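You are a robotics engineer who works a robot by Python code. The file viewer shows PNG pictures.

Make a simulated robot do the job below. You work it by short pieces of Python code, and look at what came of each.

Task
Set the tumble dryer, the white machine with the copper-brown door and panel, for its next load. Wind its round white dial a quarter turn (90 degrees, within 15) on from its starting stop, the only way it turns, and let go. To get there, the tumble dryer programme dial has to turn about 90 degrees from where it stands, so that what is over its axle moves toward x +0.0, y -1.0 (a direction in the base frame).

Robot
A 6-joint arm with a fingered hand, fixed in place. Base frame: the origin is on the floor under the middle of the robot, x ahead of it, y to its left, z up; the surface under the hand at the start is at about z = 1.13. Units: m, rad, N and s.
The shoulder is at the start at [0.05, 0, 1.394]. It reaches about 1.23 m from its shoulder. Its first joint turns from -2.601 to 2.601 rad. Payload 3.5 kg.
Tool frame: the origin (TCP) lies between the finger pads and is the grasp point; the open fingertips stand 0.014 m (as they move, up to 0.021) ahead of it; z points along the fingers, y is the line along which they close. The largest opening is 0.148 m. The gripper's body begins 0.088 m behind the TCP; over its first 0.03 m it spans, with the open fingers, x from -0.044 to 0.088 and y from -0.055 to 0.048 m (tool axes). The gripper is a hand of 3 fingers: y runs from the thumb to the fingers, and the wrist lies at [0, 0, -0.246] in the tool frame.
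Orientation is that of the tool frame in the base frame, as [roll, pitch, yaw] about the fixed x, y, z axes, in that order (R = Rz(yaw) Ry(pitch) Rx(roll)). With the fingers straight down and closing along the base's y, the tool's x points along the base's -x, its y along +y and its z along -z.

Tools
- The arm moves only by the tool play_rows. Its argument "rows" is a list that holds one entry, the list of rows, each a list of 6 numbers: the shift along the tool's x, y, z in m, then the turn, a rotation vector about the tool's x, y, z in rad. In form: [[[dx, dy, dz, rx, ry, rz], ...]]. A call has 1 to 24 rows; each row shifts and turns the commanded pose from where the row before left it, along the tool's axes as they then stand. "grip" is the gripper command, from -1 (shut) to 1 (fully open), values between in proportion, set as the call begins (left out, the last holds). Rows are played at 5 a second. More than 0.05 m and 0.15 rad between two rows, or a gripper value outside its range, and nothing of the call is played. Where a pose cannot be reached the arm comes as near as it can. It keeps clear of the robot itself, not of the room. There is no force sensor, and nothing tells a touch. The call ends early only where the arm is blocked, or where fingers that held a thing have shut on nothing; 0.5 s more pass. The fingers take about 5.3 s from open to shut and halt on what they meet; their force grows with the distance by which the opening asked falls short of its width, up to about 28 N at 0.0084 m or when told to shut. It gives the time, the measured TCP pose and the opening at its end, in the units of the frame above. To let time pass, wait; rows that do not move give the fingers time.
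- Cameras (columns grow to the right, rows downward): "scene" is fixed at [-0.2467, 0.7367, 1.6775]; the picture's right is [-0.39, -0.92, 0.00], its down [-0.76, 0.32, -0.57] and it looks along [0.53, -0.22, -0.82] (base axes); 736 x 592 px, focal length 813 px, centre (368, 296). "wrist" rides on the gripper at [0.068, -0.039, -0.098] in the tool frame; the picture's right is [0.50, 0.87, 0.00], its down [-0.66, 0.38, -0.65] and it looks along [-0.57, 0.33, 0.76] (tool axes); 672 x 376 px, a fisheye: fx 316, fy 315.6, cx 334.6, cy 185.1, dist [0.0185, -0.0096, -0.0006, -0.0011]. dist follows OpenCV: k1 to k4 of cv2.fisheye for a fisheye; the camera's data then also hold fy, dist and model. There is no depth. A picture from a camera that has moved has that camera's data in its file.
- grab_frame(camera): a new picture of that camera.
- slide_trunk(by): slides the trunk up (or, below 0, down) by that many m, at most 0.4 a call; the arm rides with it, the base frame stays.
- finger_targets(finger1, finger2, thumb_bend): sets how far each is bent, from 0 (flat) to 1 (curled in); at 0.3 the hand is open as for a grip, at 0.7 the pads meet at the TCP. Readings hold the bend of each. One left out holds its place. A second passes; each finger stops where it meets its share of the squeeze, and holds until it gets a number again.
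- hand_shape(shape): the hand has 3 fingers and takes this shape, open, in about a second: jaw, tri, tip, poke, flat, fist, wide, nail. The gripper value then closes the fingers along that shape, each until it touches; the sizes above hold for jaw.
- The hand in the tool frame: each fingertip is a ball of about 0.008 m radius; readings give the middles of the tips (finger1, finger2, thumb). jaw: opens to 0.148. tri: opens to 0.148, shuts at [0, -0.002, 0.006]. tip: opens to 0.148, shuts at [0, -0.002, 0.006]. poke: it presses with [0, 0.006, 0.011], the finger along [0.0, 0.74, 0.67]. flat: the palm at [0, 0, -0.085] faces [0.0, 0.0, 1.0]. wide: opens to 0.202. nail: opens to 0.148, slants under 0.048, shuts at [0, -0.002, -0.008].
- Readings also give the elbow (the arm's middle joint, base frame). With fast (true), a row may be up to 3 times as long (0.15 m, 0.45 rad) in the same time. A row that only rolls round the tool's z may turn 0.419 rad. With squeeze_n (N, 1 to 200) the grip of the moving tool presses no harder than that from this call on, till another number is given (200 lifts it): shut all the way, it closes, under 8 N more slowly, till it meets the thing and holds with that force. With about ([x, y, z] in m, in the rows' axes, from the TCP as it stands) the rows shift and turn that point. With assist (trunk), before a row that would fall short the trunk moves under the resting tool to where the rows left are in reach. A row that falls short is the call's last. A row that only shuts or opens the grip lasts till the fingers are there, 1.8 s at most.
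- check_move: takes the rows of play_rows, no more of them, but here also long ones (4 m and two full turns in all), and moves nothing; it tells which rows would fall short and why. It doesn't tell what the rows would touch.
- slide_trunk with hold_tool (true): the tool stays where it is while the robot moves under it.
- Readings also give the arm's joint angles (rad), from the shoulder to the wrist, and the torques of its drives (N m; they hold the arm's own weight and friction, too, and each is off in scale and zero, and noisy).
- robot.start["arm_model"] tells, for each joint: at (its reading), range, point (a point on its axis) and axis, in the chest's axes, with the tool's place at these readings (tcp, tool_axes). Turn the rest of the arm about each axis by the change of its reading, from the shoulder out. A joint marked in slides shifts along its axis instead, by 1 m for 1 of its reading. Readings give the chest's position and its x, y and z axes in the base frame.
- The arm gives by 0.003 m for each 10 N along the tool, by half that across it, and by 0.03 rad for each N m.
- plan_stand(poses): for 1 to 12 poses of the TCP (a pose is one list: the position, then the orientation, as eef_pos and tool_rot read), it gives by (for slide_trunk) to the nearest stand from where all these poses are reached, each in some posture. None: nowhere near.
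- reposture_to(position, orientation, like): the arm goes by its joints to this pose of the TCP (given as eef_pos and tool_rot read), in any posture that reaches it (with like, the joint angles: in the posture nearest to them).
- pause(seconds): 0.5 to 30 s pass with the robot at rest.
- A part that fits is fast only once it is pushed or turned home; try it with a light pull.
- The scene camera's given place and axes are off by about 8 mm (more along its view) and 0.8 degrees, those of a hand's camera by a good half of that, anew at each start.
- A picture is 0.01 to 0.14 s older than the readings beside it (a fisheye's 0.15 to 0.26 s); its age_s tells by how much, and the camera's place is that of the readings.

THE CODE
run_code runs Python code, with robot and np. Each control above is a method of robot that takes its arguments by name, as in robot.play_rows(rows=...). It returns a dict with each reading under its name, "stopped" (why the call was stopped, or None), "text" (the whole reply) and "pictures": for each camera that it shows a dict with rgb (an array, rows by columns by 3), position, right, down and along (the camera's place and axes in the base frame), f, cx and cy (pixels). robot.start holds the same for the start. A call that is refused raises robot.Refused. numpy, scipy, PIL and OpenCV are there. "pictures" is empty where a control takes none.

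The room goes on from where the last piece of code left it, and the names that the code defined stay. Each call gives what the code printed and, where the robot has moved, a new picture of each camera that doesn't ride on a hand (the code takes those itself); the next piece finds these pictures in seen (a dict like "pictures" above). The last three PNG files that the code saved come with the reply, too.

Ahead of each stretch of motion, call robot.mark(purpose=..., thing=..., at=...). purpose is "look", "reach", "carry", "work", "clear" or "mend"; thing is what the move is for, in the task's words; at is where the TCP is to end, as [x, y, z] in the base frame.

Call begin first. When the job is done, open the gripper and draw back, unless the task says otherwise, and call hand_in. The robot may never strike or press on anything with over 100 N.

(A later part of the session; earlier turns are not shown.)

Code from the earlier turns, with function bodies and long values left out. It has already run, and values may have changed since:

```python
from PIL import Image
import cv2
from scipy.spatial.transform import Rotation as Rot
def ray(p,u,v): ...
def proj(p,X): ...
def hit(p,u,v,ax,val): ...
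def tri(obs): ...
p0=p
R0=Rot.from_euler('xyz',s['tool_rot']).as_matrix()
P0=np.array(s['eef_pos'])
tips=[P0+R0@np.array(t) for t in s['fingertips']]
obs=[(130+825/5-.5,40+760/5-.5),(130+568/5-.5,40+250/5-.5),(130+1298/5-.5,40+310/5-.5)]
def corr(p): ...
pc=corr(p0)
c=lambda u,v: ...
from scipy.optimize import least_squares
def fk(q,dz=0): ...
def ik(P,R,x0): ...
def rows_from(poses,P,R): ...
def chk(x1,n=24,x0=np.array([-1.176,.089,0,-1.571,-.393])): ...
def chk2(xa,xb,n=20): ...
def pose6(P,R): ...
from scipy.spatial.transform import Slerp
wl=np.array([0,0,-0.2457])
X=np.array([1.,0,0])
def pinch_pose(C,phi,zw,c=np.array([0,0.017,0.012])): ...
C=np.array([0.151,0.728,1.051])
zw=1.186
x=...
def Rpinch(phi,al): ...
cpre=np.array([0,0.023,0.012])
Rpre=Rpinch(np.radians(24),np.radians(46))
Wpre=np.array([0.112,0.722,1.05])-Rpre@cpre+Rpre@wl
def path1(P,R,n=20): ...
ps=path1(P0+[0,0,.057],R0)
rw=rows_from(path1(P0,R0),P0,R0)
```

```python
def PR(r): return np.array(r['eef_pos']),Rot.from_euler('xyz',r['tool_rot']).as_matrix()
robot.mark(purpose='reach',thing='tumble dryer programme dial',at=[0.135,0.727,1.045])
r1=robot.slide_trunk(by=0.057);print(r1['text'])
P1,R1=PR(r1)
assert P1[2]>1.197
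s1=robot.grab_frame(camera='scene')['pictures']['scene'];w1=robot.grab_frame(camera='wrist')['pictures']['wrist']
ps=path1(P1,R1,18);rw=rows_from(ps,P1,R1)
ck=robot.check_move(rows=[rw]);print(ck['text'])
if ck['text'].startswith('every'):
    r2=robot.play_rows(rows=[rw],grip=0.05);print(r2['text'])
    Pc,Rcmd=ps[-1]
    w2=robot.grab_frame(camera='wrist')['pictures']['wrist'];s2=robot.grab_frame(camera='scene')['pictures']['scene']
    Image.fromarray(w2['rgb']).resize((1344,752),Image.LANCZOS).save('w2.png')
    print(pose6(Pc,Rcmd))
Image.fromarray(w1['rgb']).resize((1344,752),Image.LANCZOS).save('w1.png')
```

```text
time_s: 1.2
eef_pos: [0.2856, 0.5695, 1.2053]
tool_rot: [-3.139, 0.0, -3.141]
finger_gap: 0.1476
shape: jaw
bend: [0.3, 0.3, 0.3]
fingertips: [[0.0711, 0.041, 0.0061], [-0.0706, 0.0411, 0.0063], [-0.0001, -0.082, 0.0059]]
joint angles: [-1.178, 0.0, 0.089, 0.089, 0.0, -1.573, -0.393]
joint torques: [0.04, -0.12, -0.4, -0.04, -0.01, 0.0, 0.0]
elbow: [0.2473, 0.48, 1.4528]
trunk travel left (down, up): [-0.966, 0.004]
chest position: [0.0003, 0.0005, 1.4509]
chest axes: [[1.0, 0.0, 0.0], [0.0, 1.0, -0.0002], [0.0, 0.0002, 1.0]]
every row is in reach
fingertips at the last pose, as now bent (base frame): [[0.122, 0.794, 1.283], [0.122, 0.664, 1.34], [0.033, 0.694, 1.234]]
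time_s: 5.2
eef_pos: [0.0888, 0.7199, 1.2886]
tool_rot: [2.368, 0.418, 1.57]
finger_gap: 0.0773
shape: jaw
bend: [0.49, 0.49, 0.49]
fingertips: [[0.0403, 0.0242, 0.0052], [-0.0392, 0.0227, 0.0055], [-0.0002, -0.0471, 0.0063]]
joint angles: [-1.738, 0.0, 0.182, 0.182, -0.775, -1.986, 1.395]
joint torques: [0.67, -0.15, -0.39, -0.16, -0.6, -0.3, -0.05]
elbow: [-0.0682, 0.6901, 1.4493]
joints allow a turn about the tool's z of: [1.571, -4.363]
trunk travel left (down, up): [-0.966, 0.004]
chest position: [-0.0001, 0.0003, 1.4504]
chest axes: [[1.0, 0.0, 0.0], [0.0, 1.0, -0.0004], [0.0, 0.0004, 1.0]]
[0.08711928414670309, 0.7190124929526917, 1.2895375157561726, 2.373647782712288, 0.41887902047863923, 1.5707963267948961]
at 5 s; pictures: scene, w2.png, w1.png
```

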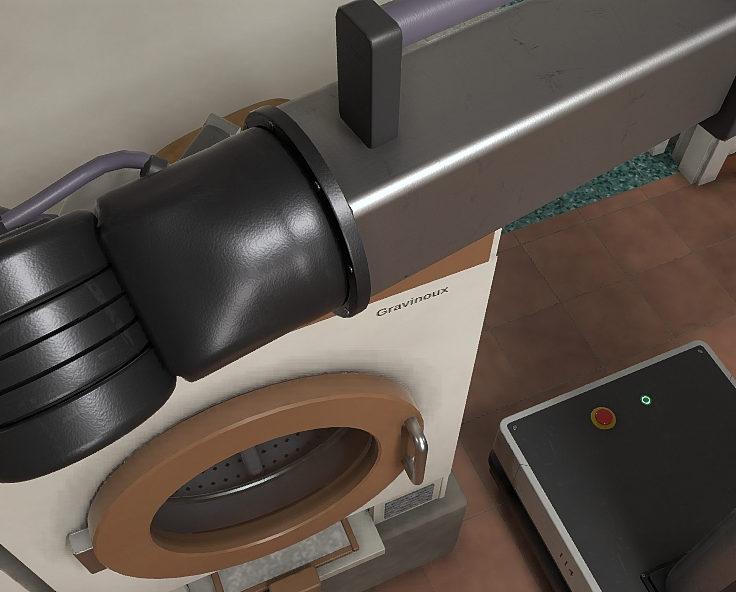

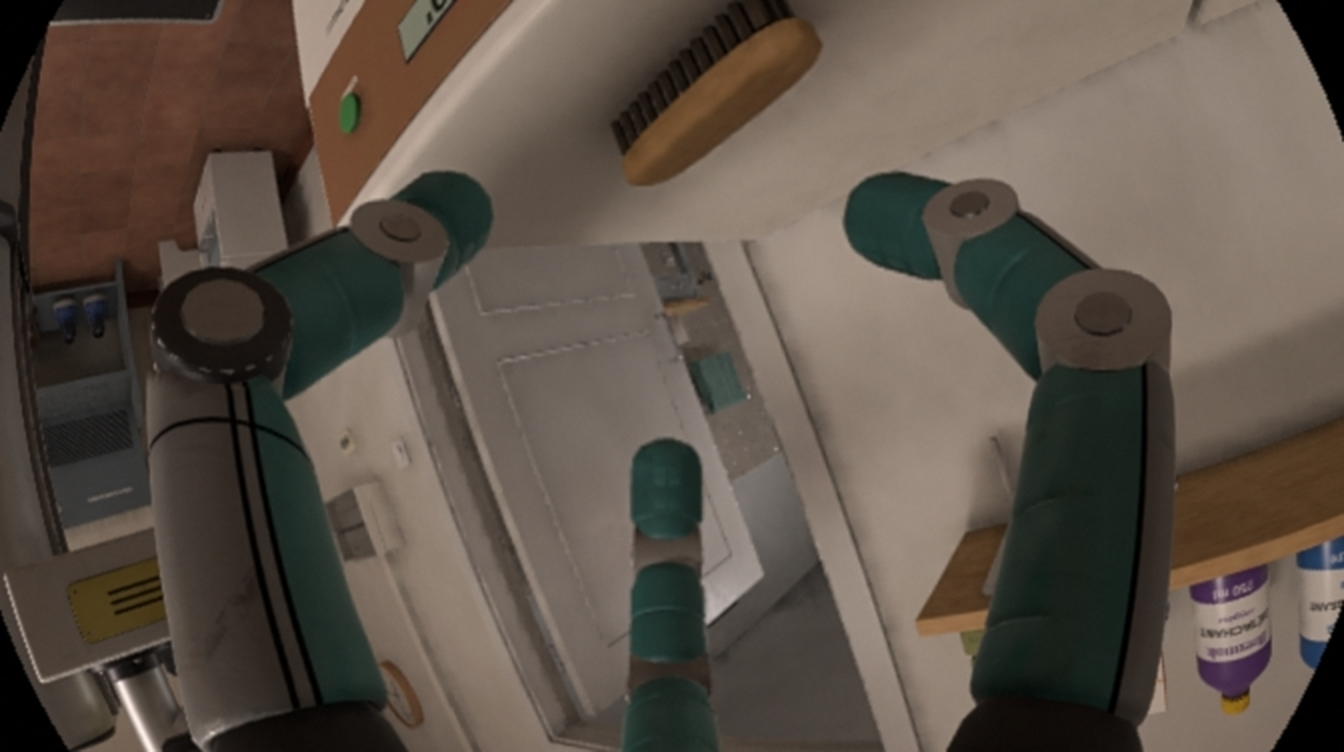

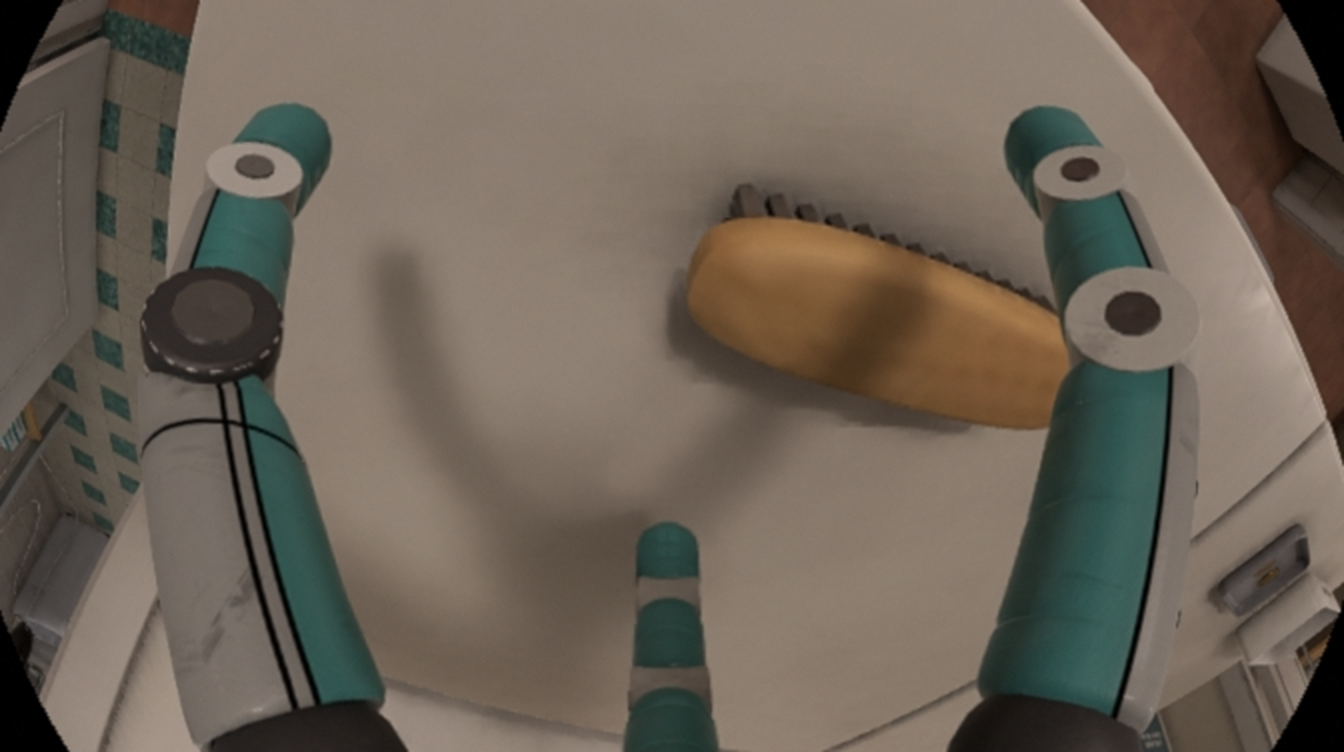

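```python
r3=robot.slide_trunk(by=-0.245);print(r3['text'])
w3=robot.grab_frame(camera='wrist')['pictures']['wrist'];s3=robot.grab_frame(camera='scene')['pictures']['scene']
g3=robot.grab_frame(camera='wrist');w3=g3['pictures']['wrist'];print(g3['text'])
Image.fromarray(w3['rgb']).resize((1344,752),Image.LANCZOS).save('w3.png')
Image.fromarray(s1['rgb']).resize((1472,1184),Image.BICUBIC).save('s1.png')
```

```text
time_s: 8.3
eef_pos: [0.0872, 0.7188, 1.0428]
tool_rot: [2.373, 0.418, 1.57]
finger_gap: 0.0773
shape: jaw
bend: [0.49, 0.49, 0.49]
fingertips: [[0.0403, 0.0242, 0.0052], [-0.0392, 0.0227, 0.0055], [-0.0002, -0.0471, 0.0063]]
joint angles: [-1.738, 0.0, 0.18, 0.18, -0.771, -1.984, 1.395]
joint torques: [0.27, -0.21, 0.09, 0.3, -0.59, -0.19, 0.0]
elbow: [-0.0673, 0.6908, 1.2041]
trunk travel left (down, up): [-0.721, 0.249]
chest position: [0.0002, 0.0015, 1.2056]
chest axes: [[1.0, 0.0, 0.0], [0.0, 1.0, -0.0002], [0.0, 0.0002, 1.0]]
taken
at 8 s; pictures: scene, w3.png, s1.png
```

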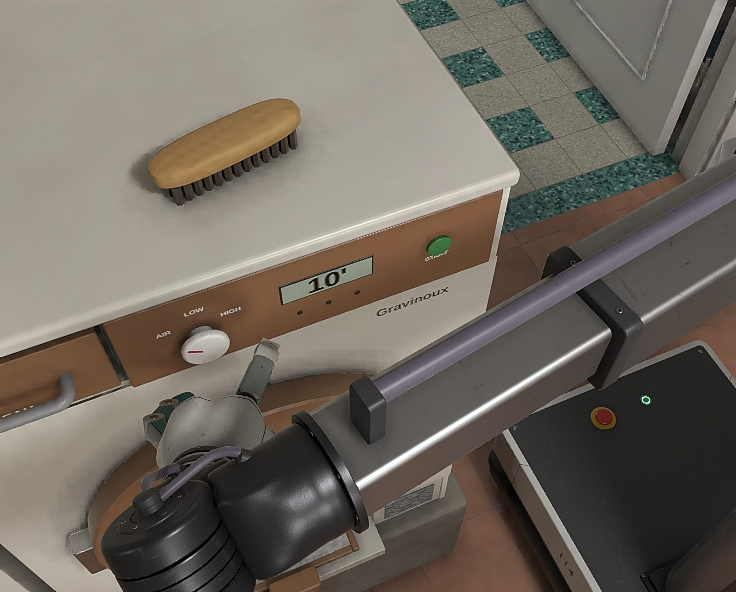

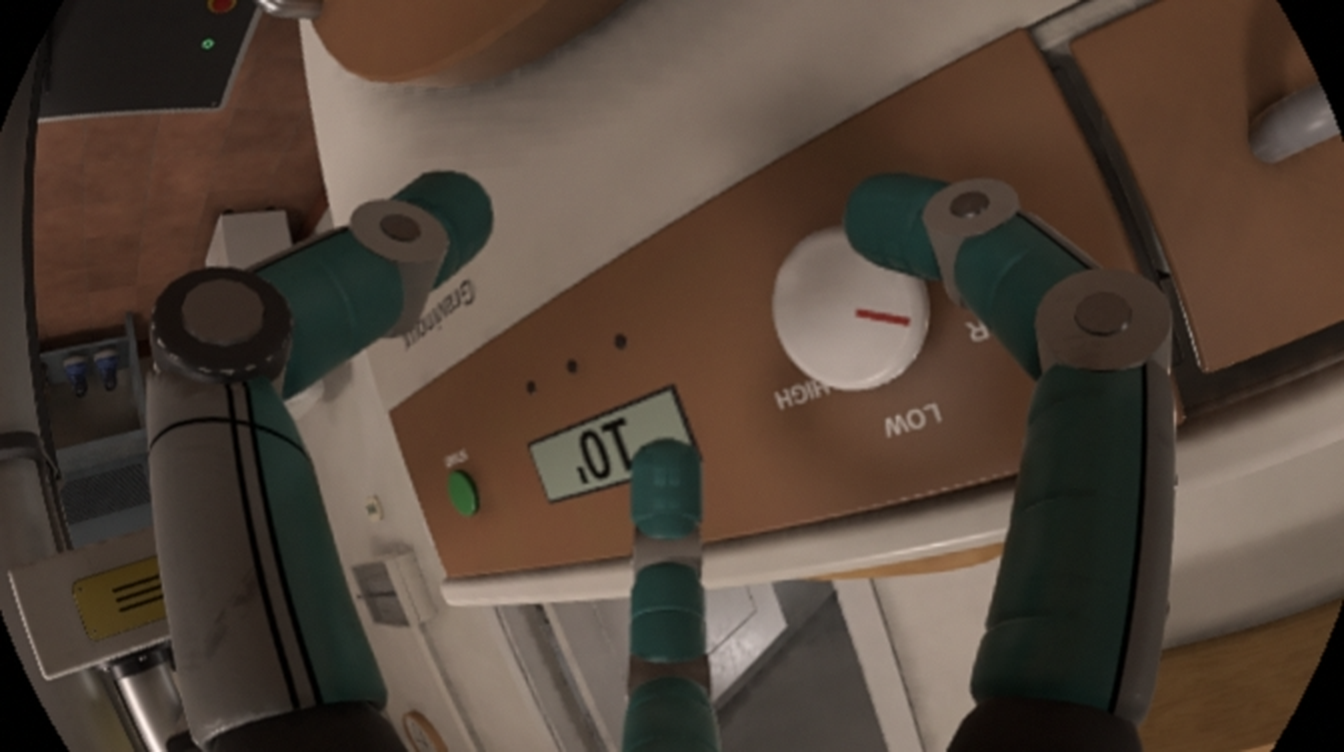

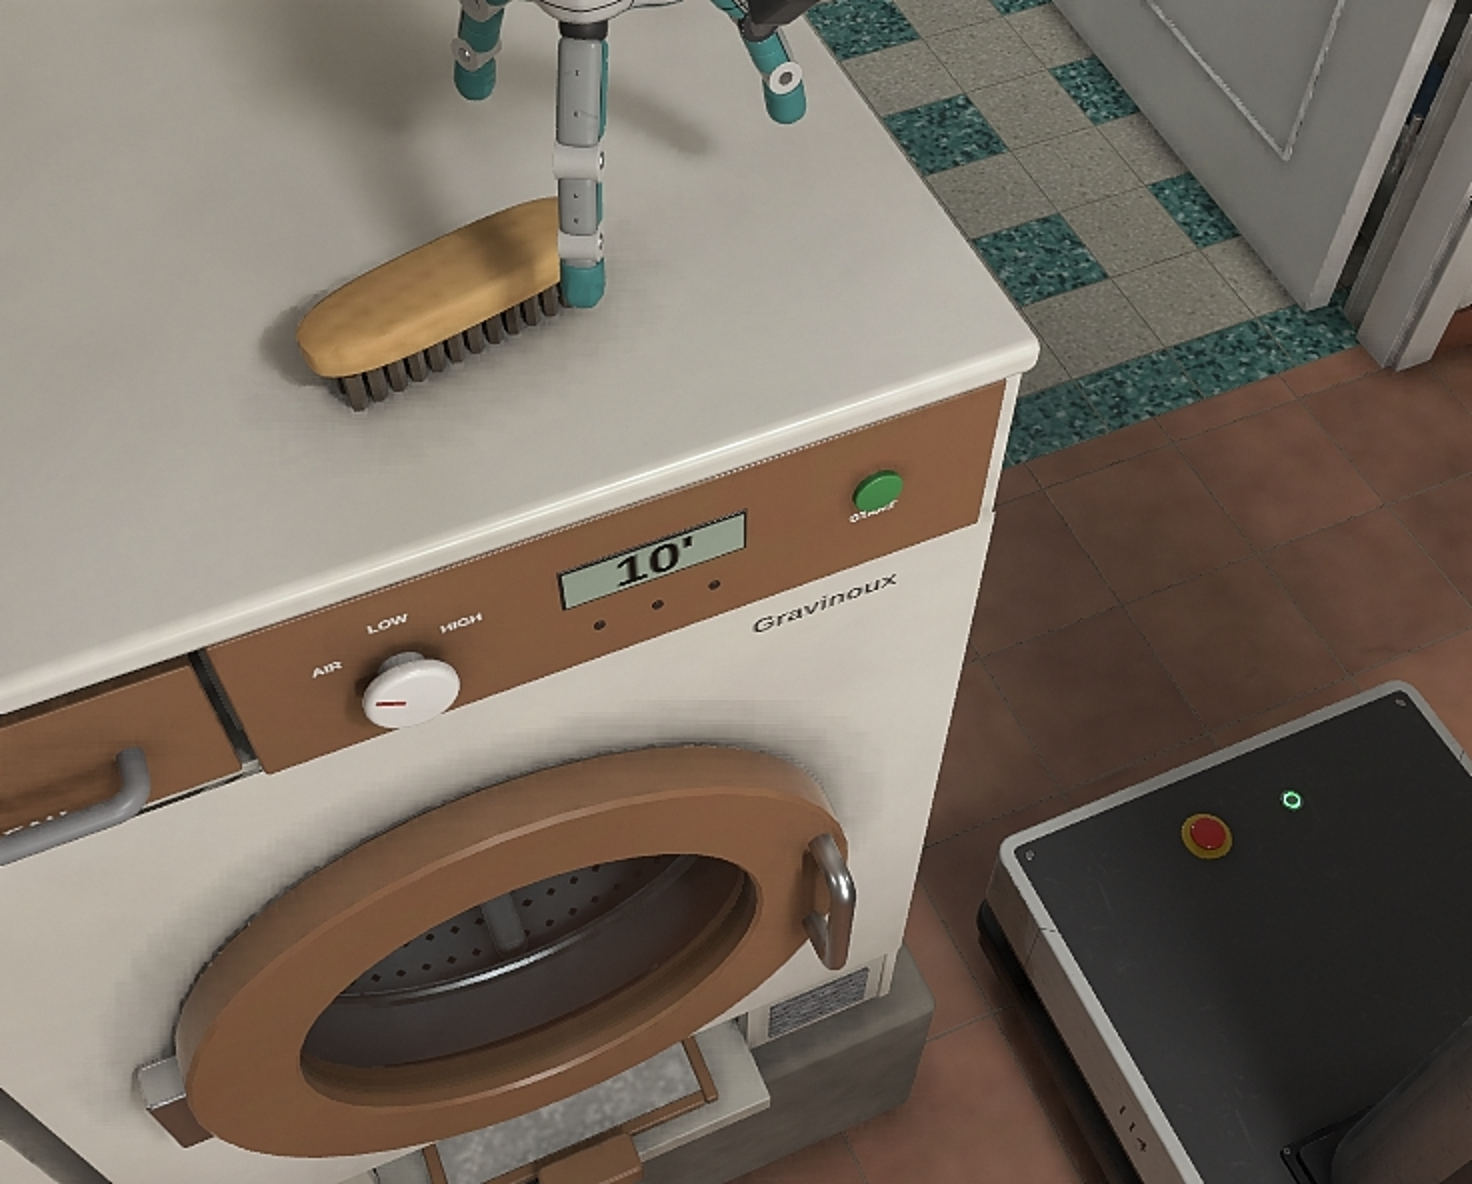

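```python
def avg(cam,n=4):
    ps_=[robot.grab_frame(camera=cam)['pictures'][cam] for i in range(n)]
    q=dict(ps_[-1]);q['rgb']=np.mean([a['rgb'] for a in ps_],0).round().astype(np.uint8);return q
def crop(p,box,k,name):
    Image.fromarray(p['rgb']).crop(box).resize(((box[2]-box[0])*k,(box[3]-box[1])*k),Image.BICUBIC).save(name)
crop(w3,(370,80,510,230),7,'a.png')
crop(w3,(180,150,370,310),7,'b.png')
crop(s3,(150,295,250,375),12,'c.png')
```

```text
at 8 s; pictures: a.png, b.png, c.png
```

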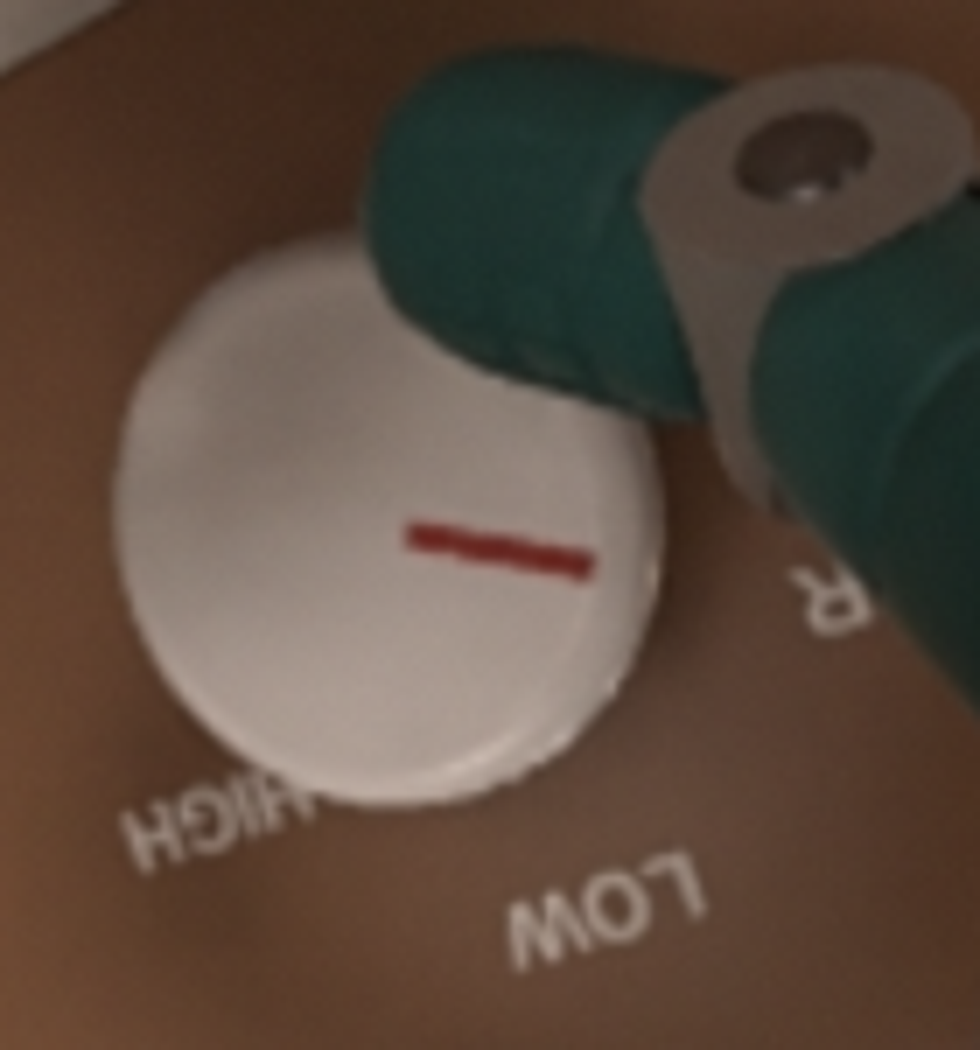

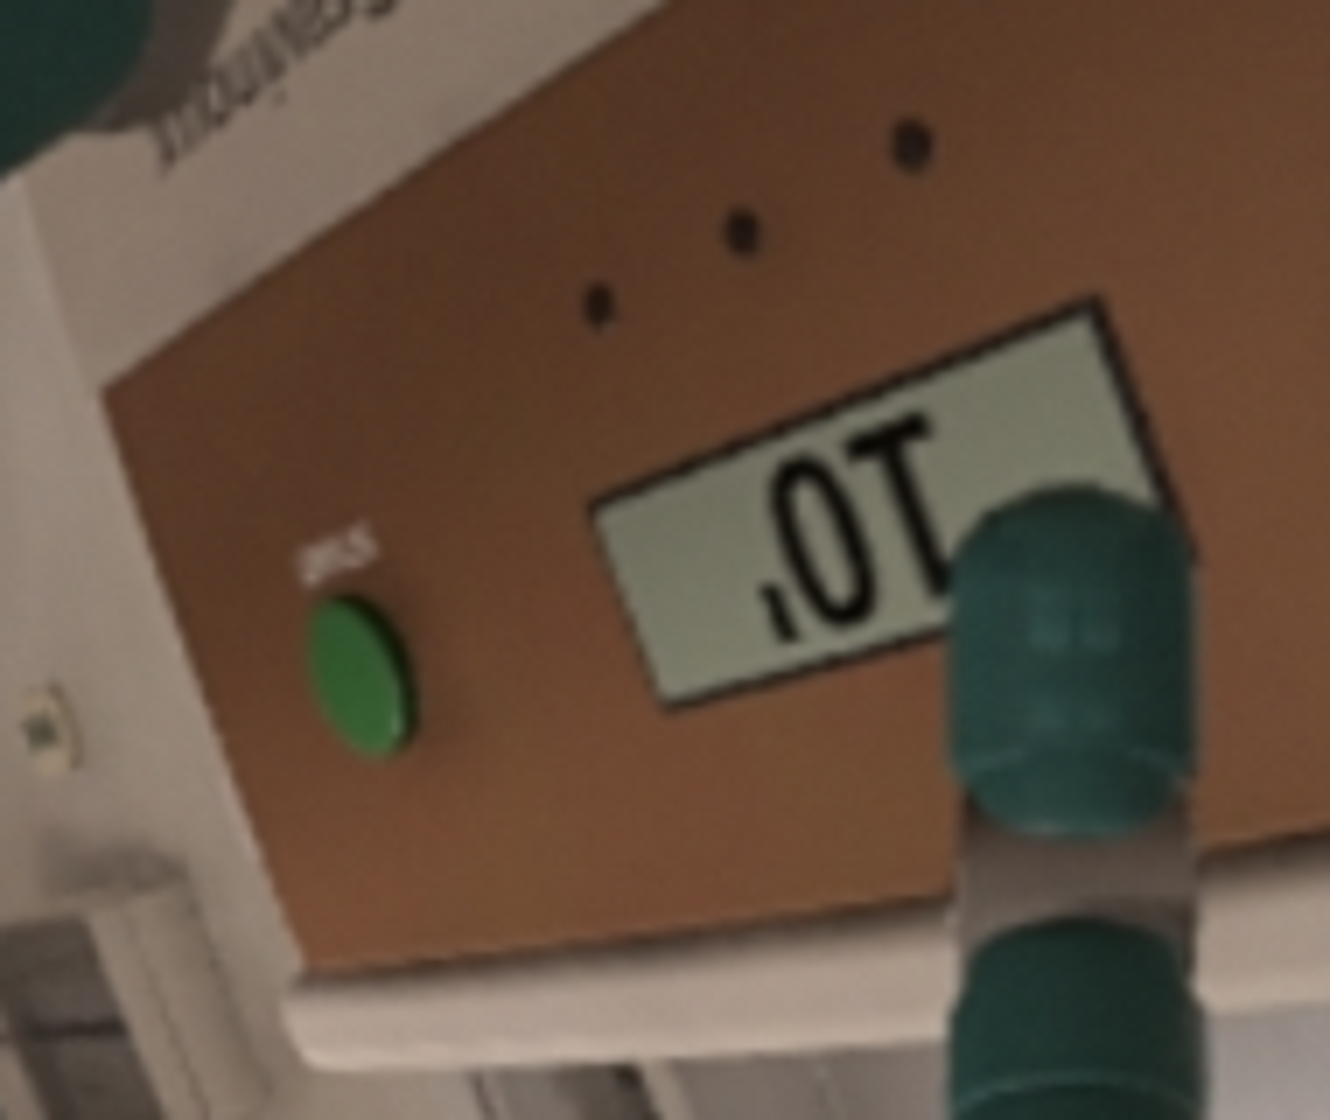

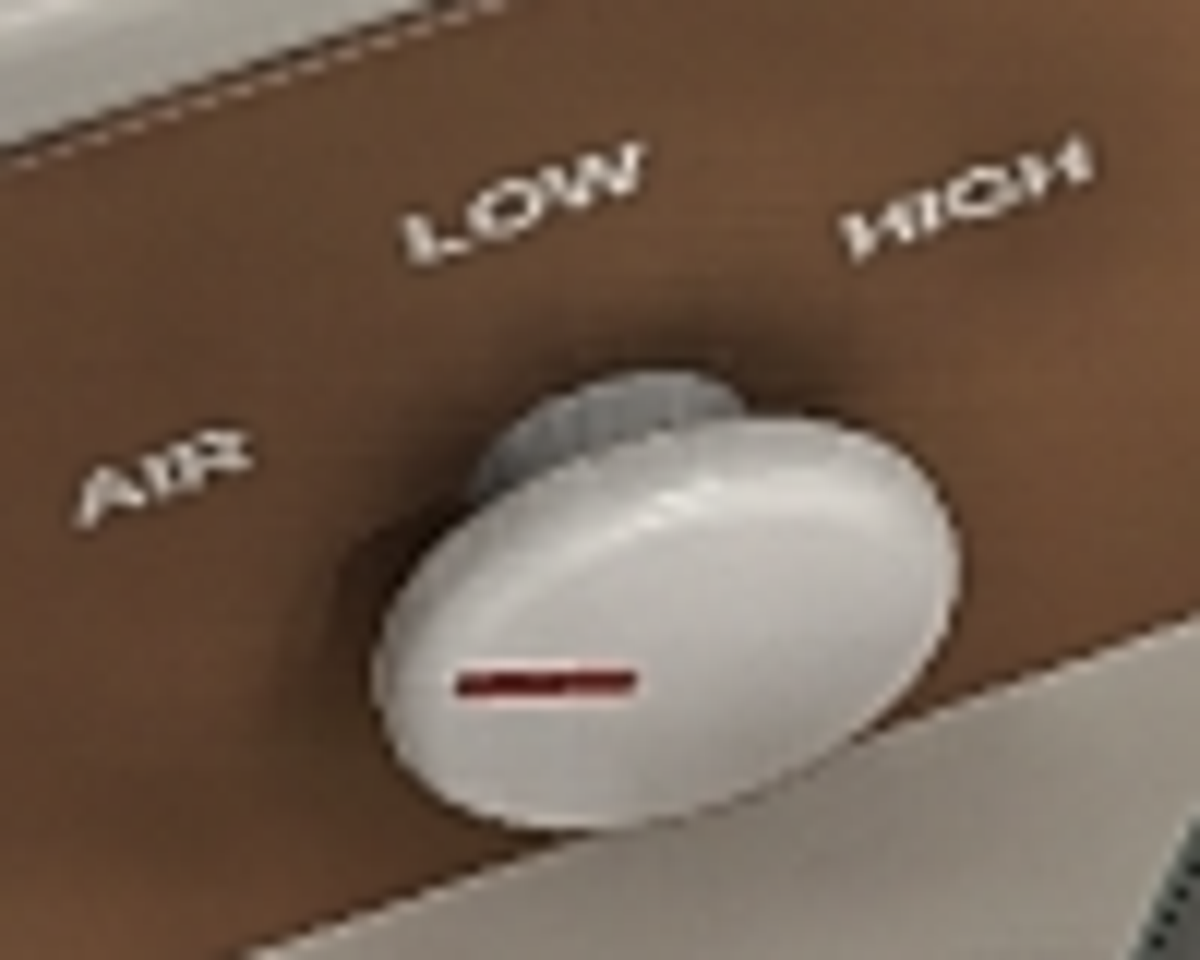

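```python
h2=lambda u,v:np.array([u/2-.5,v/2-.5])
A=lambda u,v:np.array([370+u/7-.5,80+v/7-.5]);B=lambda u,v:np.array([180+u/7-.5,150+v/7-.5]);Cc=lambda u,v:np.array([150+u/12-.5,295+v/12-.5])
F=dict(
 led1=dict(s=h2(600,625),w3=B(912,145)),led2=dict(s=h2(658,604),w3=B(742,231)),led3=dict(s=h2(714,584),w3=B(598,304)),
 dBL=dict(s=h2(563,611),w3=B(1099,294)),dBR=dict(s=h2(746,547),w3=B(587,507),w2=h2(397,27)),dTR=dict(s=h2(746,510),w3=B(664,716),w2=h2(407,63)),
 btn=dict(s=h2(879,494),w3=B(356,677),w2=h2(346,113)),
 pBL=dict(s=h2(269,774),w3=h2(1023,29)),pBR=dict(s=h2(977,522),w3=B(103,391),w2=h2(309,97)),pTR=dict(s=h2(1006,380),w3=B(304,975)),
 O=dict(s=Cc(507,208),w3=A(620,905)),G=dict(s=Cc(985,192),w3=A(203,822)),Rr=dict(s=Cc(222,452),w3=A(833,598)),
 pin=dict(s=Cc(636,682),w3=A(405,535)),pout=dict(s=Cc(457,686),w3=A(594,568)),
 bled=dict(s=h2(1291,799),w3=h2(208,44)))
names=list(F);onplane=['led1','led2','led3','dBL','dBR','dTR','pBL','pBR','pTR','O','G','Rr']
def adj(p,d):
    M=np.c_[p['right'],p['down'],p['along']];q=dict(p);M2=M@Rot.from_rotvec(d[3:]).as_matrix()
    q['position']=p['position']+M@d[:3];q['right'],q['down'],q['along']=M2.T;return q
def tipsw(r):
    P,R=PR(r);return [P+R@np.array(t) for t in r['fingertips']]
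tipobs=[('s',t,np.array(o),1.5) for t,o in zip(tips,obs)]+[('s',t,h2(*o),1.5) for t,o in zip(tipsw(r1),[(583,288),(474,81),(787,105)])]
tipobs+=[('w1',t,h2(*o),2.5) for t,o in zip(tipsw(r1),[(1046,147),(667,551),(290,145)])]+[('w3',t,h2(*o),2.5) for t,o in zip(tipsw(r3),[(890,219),(666,472),(447,216)])]
base=dict(s=p0,w1=w1,w2=w2,w3=w3)
X0=[tri([(base[c],*uv) for c,uv in F[n].items()])[0] for n in names]
def cams(x): return {k:adj(v,x[:6] if k=='s' else x[6:12]) for k,v in base.items()}
def res(x):
    cs=cams(x);r=[x[:3]/[.006,.006,.012],x[3:6]/.012,x[6:9]/[.003,.003,.006],x[9:12]/.007]
    Xs=x[14:].reshape(-1,3)
    for n,Xn in zip(names,Xs):
        for c,uv in F[n].items(): r.append((proj(cs[c],Xn)-uv)/(1.5 if c=='w2' else .6))
        if n in onplane: r.append([(Xn[0]-x[12]-x[13]*(Xn[1]-.728))/.0007])
    for c,t,o,sg in tipobs: r.append((proj(cs[c],t)-o)/sg)
    return np.concatenate(r)
sol=least_squares(res,np.r_[np.zeros(12),.167,0,np.ravel(X0)],x_scale=.001);xb=sol.x
sd=np.sqrt(np.diag(np.linalg.inv(sol.jac.T@sol.jac)))
print(sol.cost,xb[:14].round(4),sd[:14].round(4))
for n,Xn,e,X_ in zip(names,xb[14:].reshape(-1,3),sd[14:].reshape(-1,3),X0): print(n,Xn.round(4),e.round(4),X_.round(4))
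cs=cams(xb)
print([(c,(proj(cs[c],t)-o).round(1)) for c,t,o,sg in tipobs])
# outline: torus-like disc (core radius a, edge radius b, half flat h)
sil=[('s',Cc(*o)) for o in [(372,680),(410,575),(500,500),(620,440),(790,416),(900,455),(960,560),(925,660),(850,740),(720,805),(570,830),(450,800),(395,750)]]+[('w3',A(*o)) for o in [(320,234),(220,275),(140,370),(112,490),(135,610),(210,725),(300,785),(400,806),(520,778),(620,688),(663,540),(650,430)]]
th=np.linspace(0,2*np.pi,721)
def sres(x,hh,sil,cs):
    out=[]
    for c,uv in sil:
        d=ray(cs[c],*uv);best=[]
        for sg in(-1,1):
            Q=x[:3]+np.c_[np.full_like(th,sg*hh),x[3]*np.cos(th),x[3]*np.sin(th)]-cs[c]['position']
            best.append(np.linalg.norm(np.cross(Q,d),axis=1).min())
        out.append(min(best)-x[4])
    return np.array(out)*1000
pin=xb[14:].reshape(-1,3)[names.index('pin')]
for hh in (0,.001,.002):
    so=least_squares(sres,np.r_[pin+[.004,-.003,-.002],.016,.005],args=(hh,sil,cs),x_scale=.001);print(hh,so.x.round(4),so.cost)
```

```text
13.683444609462462 [-6.000e-04  4.100e-03 -1.000e-02 -1.130e-02  1.000e-04  3.400e-03
 -3.000e-04  4.100e-03  4.100e-03  1.010e-02  1.040e-02  4.200e-03
  1.659e-01 -4.800e-03] [0.0036 0.0028 0.0022 0.0036 0.0049 0.0027 0.0007 0.0007 0.0009 0.0037
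 0.0032 0.0028 0.0009 0.0044]
led1 [0.1662 0.6345 1.0252] [0.0009 0.0007 0.0008] [0.179  0.625  1.0218]
led2 [0.1666 0.6042 1.0249] [0.0009 0.0008 0.0008] [0.1779 0.5945 1.0225]
led3 [0.1666 0.5743 1.0246] [0.001  0.0008 0.0009] [0.1766 0.5648 1.0231]
dBL [0.1662 0.6515 1.0476] [0.0009 0.0007 0.0007] [0.1787 0.6427 1.0456]
dBR [0.1663 0.5575 1.0476] [0.001  0.0008 0.0009] [0.1698 0.5515 1.0466]
dTR [0.1664 0.5575 1.0769] [0.001  0.0008 0.0009] [0.1695 0.5521 1.0764]
btn [0.1626 0.4891 1.0586] [0.0012 0.001  0.0011] [0.1639 0.4834 1.0592]
pBL [0.1657 0.8034 0.9984] [0.0013 0.0007 0.0008] [0.1863 0.8015 0.987 ]
pBR [0.1676 0.4244 0.9952] [0.0013 0.0014 0.0015] [0.1686 0.419  0.9955]
pTR [0.1675 0.4237 1.1063] [0.0013 0.0011 0.0013] [0.1713 0.4177 1.11  ]
O [0.166  0.7312 1.0837] [0.001  0.0006 0.0006] [0.1796 0.7257 1.0834]
G [0.1659 0.697  1.0657] [0.0009 0.0006 0.0006] [0.1795 0.6898 1.0644]
Rr [0.1659 0.7567 1.0662] [0.001  0.0006 0.0006] [0.181  0.7521 1.0638]
pin [0.1448 0.7334 1.0501] [0.0011 0.0006 0.0006] [0.1605 0.7271 1.0463]
pout [0.1452 0.7458 1.0573] [0.0011 0.0006 0.0006] [0.1607 0.7404 1.0542]
bled [ 0.2036 -0.0416  0.252 ] [0.005  0.0117 0.014 ] [ 0.2047 -0.0377  0.2723]
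[('s', array([-0.9, -0.3])), ('s', array([0.4, 1.5])), ('s', array([-1.4,  0.4])), ('s', array([ 0.2, -1.2])), ('s', array([1.5, 0.2])), ('s', array([-1. , -0.9])), ('w1', array([ 1.7, -0.6])), ('w1', array([ 2.1, -1.1])), ('w1', array([-0.5,  1.5])), ('w3', array([-1.5,  1.3])), ('w3', array([-0.6, -1.1])), ('w3', array([-1.9,  0.7]))]
0 [0.1501 0.7298 1.0477 0.0172 0.0051] 0.45679076041030814
0.001 [0.1501 0.7298 1.0478 0.0187 0.0033] 0.5006188417447801
0.002 [0.1501 0.7299 1.0478 0.0202 0.0016] 0.6638596391455232
at 8 s; pictures: none, as the robot has not moved
```

```python
D=np.array([0.1503,0.7298,1.0478]);cp=np.array([0.0003,0.0173,0.005])
P3,R3=PR(r3);W3=P3+R3@wl;print(W3,ik(P3,R3,np.array([-1.7,.18,-.8,-2,1.4,-.19]))[0].round(4))
print(robot.check_move(rows=[[[0]*6]])['text'],np.round(tipsw(r3),4))
for zw in (1.160,1.163,1.166):
    x=np.array([-1.7,.18,-1,-2,1.2,-.23]);print(zw)
    for ph in (34,32,30,0,-20,-40,-56,-60):
        P,R=pinch_pose(D,np.radians(ph),zw,cp); x,cst=ik(P,R,x); print('  ',ph,x.round(3),np.degrees(np.arccos(R[0,2])).round(1))
# knuckle places in the tool frame
for nm,uv in (('mid',h2(1103,314)),('dist',h2(969,205))):
    o=R3.T@(cs['w3']['position']-P3);d=R3.T@ray(cs['w3'],*uv);n_=np.array([.5,-.866,0])
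    Q=o+d*(0.0095-o@n_)/(d@n_);print(nm,Q@[.866,.5,0],Q[2],np.linalg.norm(Q-o))
print('lid', [hit(cs['s'],*h2(*uv),2,z).round(4) for uv,z in (((500,527),1.128),((500,552),1.11))])
```

```text
[-0.08353486  0.79063649  1.20422371] [-1.7384  0.1809 -0.7696 -1.9867  1.3975 -0.189 ]
every row is in reach
fingertips at the last pose, as now bent (base frame): [[0.11, 0.76, 1.039], [0.109, 0.687, 1.071], [0.059, 0.704, 1.01]] [[0.1082 0.7609 1.0384]
 [0.1073 0.6878 1.0695]
 [0.0577 0.7035 1.0088]]
1.16
   34 [-1.709  0.186 -0.989 -2.026  1.154 -0.233] 36.5
   32 [-1.712  0.184 -0.994 -2.005  1.182 -0.233] 35.7
   30 [-1.715  0.181 -0.998 -1.984  1.21  -0.233] 35.0
   0 [-1.74   0.15  -1.033 -1.716  1.657 -0.233] 30.5
   -20 [-1.745  0.13  -1.044 -1.537  1.958 -0.233] 32.3
   -40 [-1.733  0.102 -1.037 -1.287  2.235 -0.233] 39.6
   -56 [-1.661  0.063 -0.913 -0.873  2.328 -0.233] 56.9
   -60 [-1.595  0.048 -0.723 -0.662  2.192 -0.233] 67.2
1.163
   34 [-1.705  0.187 -0.972 -2.031  1.16  -0.23 ] 37.5
   32 [-1.709  0.185 -0.978 -2.008  1.187 -0.23 ] 36.7
   30 [-1.712  0.182 -0.982 -1.987  1.215 -0.23 ] 35.9
   0 [-1.738  0.15  -1.019 -1.714  1.658 -0.23 ] 31.2
   -20 [-1.743  0.129 -1.031 -1.529  1.956 -0.23 ] 33.1
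   -40 [-1.729  0.1   -1.021 -1.272  2.228 -0.23 ] 40.7
   -56 [-1.649  0.06  -0.87  -0.839  2.294 -0.23 ] 59.0
   -60 [-1.571  0.045 -0.619 -0.617  2.097 -0.23 ] 70.4
1.166
   34 [-1.702  0.188 -0.955 -2.035  1.166 -0.227] 38.5
   32 [-1.706  0.185 -0.961 -2.012  1.193 -0.227] 37.6
   30 [-1.709  0.183 -0.966 -1.99   1.22  -0.227] 36.8
   0 [-1.736  0.15  -1.006 -1.711  1.659 -0.227] 32.0
   -20 [-1.74   0.128 -1.017 -1.522  1.954 -0.227] 34.0
   -40 [-1.725  0.099 -1.004 -1.257  2.221 -0.227] 41.8
   -56 [-1.635  0.058 -0.822 -0.804  2.255 -0.227] 61.2
   -60 [-1.543  0.043 -0.479 -0.573  1.968 -0.227] 74.1
mid 0.061998120158315635 -0.04707968819305885 0.07758628671678931
dist 0.057490369609269024 -0.01614710114883333 0.09903308815588006
lid [array([0.1636, 0.6727, 1.128 ]), array([0.1643, 0.6748, 1.11  ])]
at 8 s; pictures: scene
```

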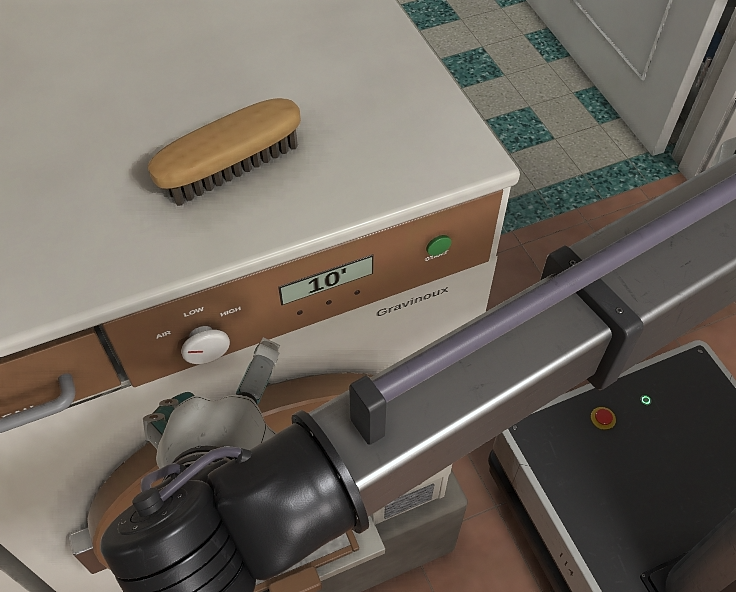

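```python
def stroke(D,zw,a,b,n,cp=cp,ease=True):
    ph=np.linspace(a,b,400);Rs=Rot.from_matrix([pinch_pose(D,np.radians(f),zw,cp)[1] for f in ph])
    arc=np.r_[0,np.cumsum((Rs[:-1].inv()*Rs[1:]).magnitude())]
    v=np.minimum(1,np.minimum(np.arange(n)+.6,n-np.arange(n)-.4)/3) if ease else np.ones(n)
    t=np.cumsum(v)/v.sum()
    return [pinch_pose(D,np.radians(f),zw,cp) for f in np.interp(t*arc[-1],arc,ph)]
def blend(Pa,Ra,Pb,Rb,n,ease=True):
    Wa=Pa+Ra@wl;Wb=Pb+Rb@wl;sl=Slerp([0,1],Rot.from_matrix([Ra,Rb]));out=[]
    for t in np.linspace(0,1,n+1)[1:]:
        e=t*t*(3-2*t) if ease else t;Rn=sl(e).as_matrix();out.append((Wa+(Wb-Wa)*e-Rn@wl,Rn))
    return out
for zw in (1.156,1.159,1.162):
  for a0 in (31,32,33):
    Dv=D+[0,0,W3[2]-zw]
    ps=blend(P3,R3,*pinch_pose(Dv,np.radians(a0),W3[2],cp),4,False)+stroke(Dv,W3[2],a0,-57,20,ease=False)
    print(zw,a0,robot.check_move(rows=[rows_from(ps,P3,R3)])['text'].split('\n')[0])
zw=1.162
Pa=P3+[0,0,zw-W3[2]]
def dclear(Q):
    ax=abs(Q[0]-D[0])-.005;ra=np.hypot(*(Q[1:]-D[1:]))-.0222
    return np.hypot(max(ax,0),max(ra,0))-.008
def approach(Pa,Ra,ph0,ph1,n):
    C0=Pa+Ra@cp;zw=(Pa+Ra@wl)[2];out=[]
    for t in np.linspace(0,1,n+1)[1:]:
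        e=t*t*(3-2*t);e2=1-(1-e)**1.5
        Cn=C0+(D-C0)*[e,e,e2]
        out.append(pinch_pose(Cn,np.radians(ph0+(ph1-ph0)*e),zw,cp))
    return out
x=np.array([-1.7,.18,-1,-2,1.2,-.23])
for nm,ps in (('blend',blend(Pa,R3,*pinch_pose(D,np.radians(31),zw,cp),9)),('appr',approach(Pa,R3,24,31,9))):
  for P,R in ps:
    T=[P+R@[sx*.0372,.0215,.0055] for sx in(1,-1)]
    print(nm,np.round(T,4).tolist(),[round(dclear(t),4) for t in T],ik(P,R,x)[0][[0,3]].round(3))
```

```text
1.156 31 would fall short: row 14, 15, 18, 20, 23, 24 (row 14: the arm would meet the robot's body; short by 0.001 m and 0.07 rad; another posture of the arm reaches the last pose; with assist the robot looks for a place from which the rows are in reach)
1.156 32 would fall short: row 15, 22 (row 15: the arm would meet the robot's body; short by 0.001 m and 0.087 rad; another posture of the arm reaches the last pose; with assist the robot looks for a place from which the rows are in reach)
1.156 33 would fall short: row 15, 18, 20, 24 (row 15: the arm would meet the robot's body; short by 0.001 m and 0.087 rad; another posture of the arm reaches the last pose; with assist the robot looks for a place from which the rows are in reach)
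1.159 31 every row is in reach
1.159 32 every row is in reach
1.159 33 every row is in reach
1.162 31 every row is in reach
1.162 32 every row is in reach
1.162 33 every row is in reach
blend [[0.1082, 0.7573, 0.9967], [0.1082, 0.6895, 1.0272]] [np.float64(0.0436), np.float64(0.0357)] [-1.737 -1.988]
blend [[0.1127, 0.7576, 0.9998], [0.1127, 0.6901, 1.0311]] [np.float64(0.0386), np.float64(0.0307)] [-1.735 -1.99 ]
blend [[0.1191, 0.7581, 1.0044], [0.1192, 0.6911, 1.0368]] [np.float64(0.0315), np.float64(0.0237)] [-1.731 -1.993]
blend [[0.1266, 0.7589, 1.01], [0.1268, 0.6925, 1.0436]] [np.float64(0.0236), np.float64(0.016)] [-1.727 -1.996]
blend [[0.1344, 0.7598, 1.016], [0.1345, 0.6942, 1.051]] [np.float64(0.0162), np.float64(0.0093)] [-1.723 -1.997]
blend [[0.1416, 0.7609, 1.0217], [0.1417, 0.6959, 1.058]] [np.float64(0.0107), np.float64(0.0056)] [-1.718 -1.998]
blend [[0.1476, 0.7619, 1.0267], [0.1477, 0.6976, 1.064]] [np.float64(0.0082), np.float64(0.0059)] [-1.715 -1.997]
blend [[0.1517, 0.7627, 1.0302], [0.1517, 0.6988, 1.0682]] [np.float64(0.0072), np.float64(0.0069)] [-1.712 -1.997]
blend [[0.1532, 0.763, 1.0315], [0.1532, 0.6993, 1.0698]] [np.float64(0.0068), np.float64(0.0074)] [-1.711 -1.996]
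appr [[0.1081, 0.7574, 0.9974], [0.1081, 0.6896, 1.0279]] [np.float64(0.0433), np.float64(0.0356)] [-1.738 -1.988]
appr [[0.1123, 0.758, 1.0023], [0.1123, 0.6905, 1.0336]] [np.float64(0.0375), np.float64(0.0303)] [-1.738 -1.991]
appr [[0.1185, 0.7588, 1.009], [0.1185, 0.6918, 1.0414]] [np.float64(0.0295), np.float64(0.0233)] [-1.737 -1.993]
appr [[0.1259, 0.7597, 1.016], [0.1259, 0.6934, 1.0497]] [np.float64(0.0209), np.float64(0.0161)] [-1.734 -1.995]
appr [[0.1336, 0.7607, 1.0224], [0.1336, 0.6951, 1.0574]] [np.float64(0.0133), np.float64(0.0101)] [-1.73  -1.995]
appr [[0.141, 0.7616, 1.0272], [0.141, 0.6967, 1.0635]] [np.float64(0.0083), np.float64(0.0071)] [-1.724 -1.995]
appr [[0.1472, 0.7623, 1.0302], [0.1472, 0.698, 1.0675]] [np.float64(0.0068), np.float64(0.0072)] [-1.719 -1.995]
appr [[0.1516, 0.7628, 1.0313], [0.1516, 0.6989, 1.0694]] [np.float64(0.0067), np.float64(0.0075)] [-1.714 -1.996]
appr [[0.1532, 0.763, 1.0315], [0.1532, 0.6993, 1.0698]] [np.float64(0.0068), np.float64(0.0074)] [-1.711 -1.996]
at 8 s; pictures: scene
```

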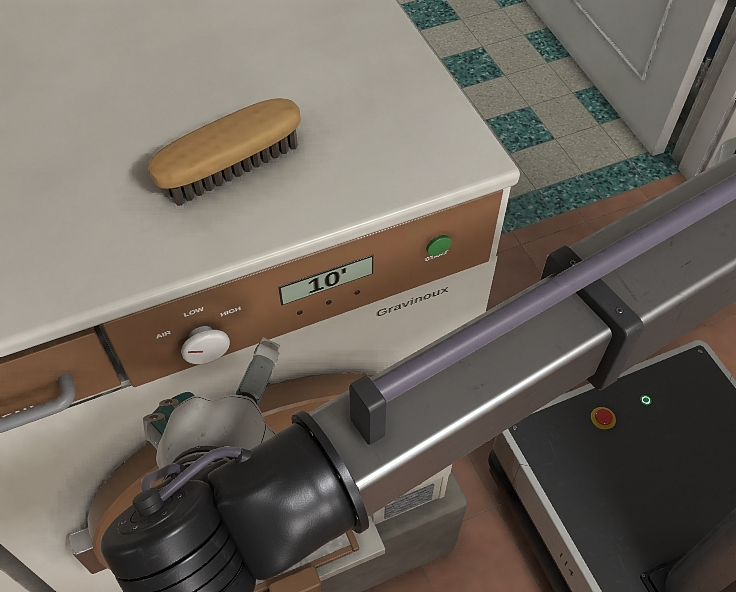

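```python
zw=1.161;PH0=31.5
Pg,Rg=pinch_pose(D,np.radians(PH0),zw,cp)
robot.mark(purpose='reach',thing='tumble dryer programme dial',at=[float(v) for v in Pg])
r4=robot.slide_trunk(by=float(zw-W3[2]));print(r4['text'])
Pa=P3+[0,0,zw-W3[2]];print(Pa)
print(robot.check_move(rows=[[[0]*6]])['text'])
ps=approach(Pa,R3,24,PH0,9);rw=rows_from(ps,Pa,R3)
ck=robot.check_move(rows=[rw]);print(ck['text'])
w4=robot.grab_frame(camera='wrist')['pictures']['wrist']
if ck['text'].startswith('every') and np.linalg.norm(PR(r4)[0]-Pa)<.0035:
    r5=robot.play_rows(rows=[rw],grip=-0.05);print(r5['text'],pose6(Pg,Rg),np.round(tipsw(r5),4))
    s5=robot.grab_frame(camera='scene')['pictures']['scene'];w5=robot.grab_frame(camera='wrist')['pictures']['wrist']
    Image.fromarray(w5['rgb']).resize((1344,752),Image.LANCZOS).save('w5.png')
    crop(s5,(130,270,290,400),7,'c.png')
```

```text
time_s: 9.5
eef_pos: [0.0884, 0.7197, 1.0032]
tool_rot: [2.375, 0.417, 1.573]
finger_gap: 0.0773
shape: jaw
bend: [0.49, 0.49, 0.49]
fingertips: [[0.0403, 0.0242, 0.0052], [-0.0392, 0.0227, 0.0055], [-0.0002, -0.0471, 0.0063]]
joint angles: [-1.737, 0.0, 0.18, 0.18, -0.77, -1.983, 1.395]
joint torques: [-0.21, -0.07, 0.16, 0.21, -0.6, -0.22, 0.01]
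elbow: [-0.0673, 0.6908, 1.1638]
trunk travel left (down, up): [-0.677, 0.293]
chest position: [-0.0004, 0.0011, 1.163]
chest axes: [[1.0, 0.0, 0.0], [0.0, 1.0, -0.0002], [0.0, 0.0002, 1.0]]
[0.0872     0.7188     0.99957629]
every row is in reach
fingertips at the last pose, as now bent (base frame): [[0.11, 0.76, 0.996], [0.109, 0.687, 1.028], [0.059, 0.704, 0.967]]
every row is in reach
fingertips at the last pose, as now bent (base frame): [[0.156, 0.766, 1.033], [0.156, 0.697, 1.074], [0.115, 0.702, 1.004]]
at 9 s; pictures: scene
```

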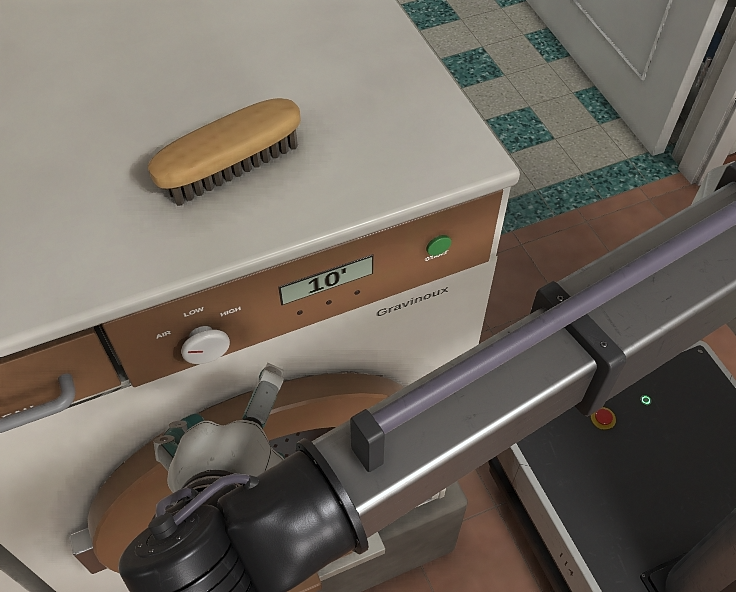

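```python
Xs=dict(zip(names,xb[14:].reshape(-1,3)))
def rect(p,x=0.166,y0=.82,y1=.55,z0=1.11,z1=.99,st=.0005):
    ys=np.arange(y0,y1,-st);zs=np.arange(z0,z1,-st);Y,Z=np.meshgrid(ys,zs)
    uv=proj(p,np.stack([np.full_like(Y,x),Y,Z],-1)).astype(np.float32)
    return cv2.remap(p['rgb'],uv[...,0],uv[...,1],cv2.INTER_CUBIC)
def blob(p,Xw,kind,rad=7):
    u,v=proj(p,Xw);im=p['rgb'].astype(float);U,V=np.meshgrid(np.arange(im.shape[1]),np.arange(im.shape[0]))
    m=np.hypot(U-u,V-v)<rad
    g=-im.sum(2)
    g=g-np.median(g[m]);wt=np.clip(g-.35*g[m].max(),0,None)*m
    return np.array([(U*wt).sum(),(V*wt).sum()])/wt.sum()
w4=robot.grab_frame(camera='wrist')['pictures']['wrist']
for nm,w_ in (('w3',w3),('w4',w4)):
    c_=adj(w_,xb[6:12])
    for n in('led1','led2','led3'):
        print(nm,n,((hit(c_,*blob(c_,Xs[n],0,8),0,Xs[n][0])-Xs[n])*1000).round(1))
c4=adj(w4,xb[6:12]);print(w4['position']-w3['position'])
Image.fromarray(np.vstack([rect(cs['w3']),rect(c4),(rect(cs['w3'])//2+rect(c4)//2)])).resize((1080,1440)).save('a.png')
```

```text
w3 led1 [ 0.   0.2 -0. ]
w3 led2 [0.  0.2 0.1]
w3 led3 [ 0.  -0.1  0. ]
w4 led1 [ 0.   0.6 -0.1]
w4 led2 [ 0.  -0.8  3.8]
w4 led3 [-0.  -0.9  3.7]
[ 0.0002 -0.0007 -0.0409]
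at 9 s; pictures: a.png
```

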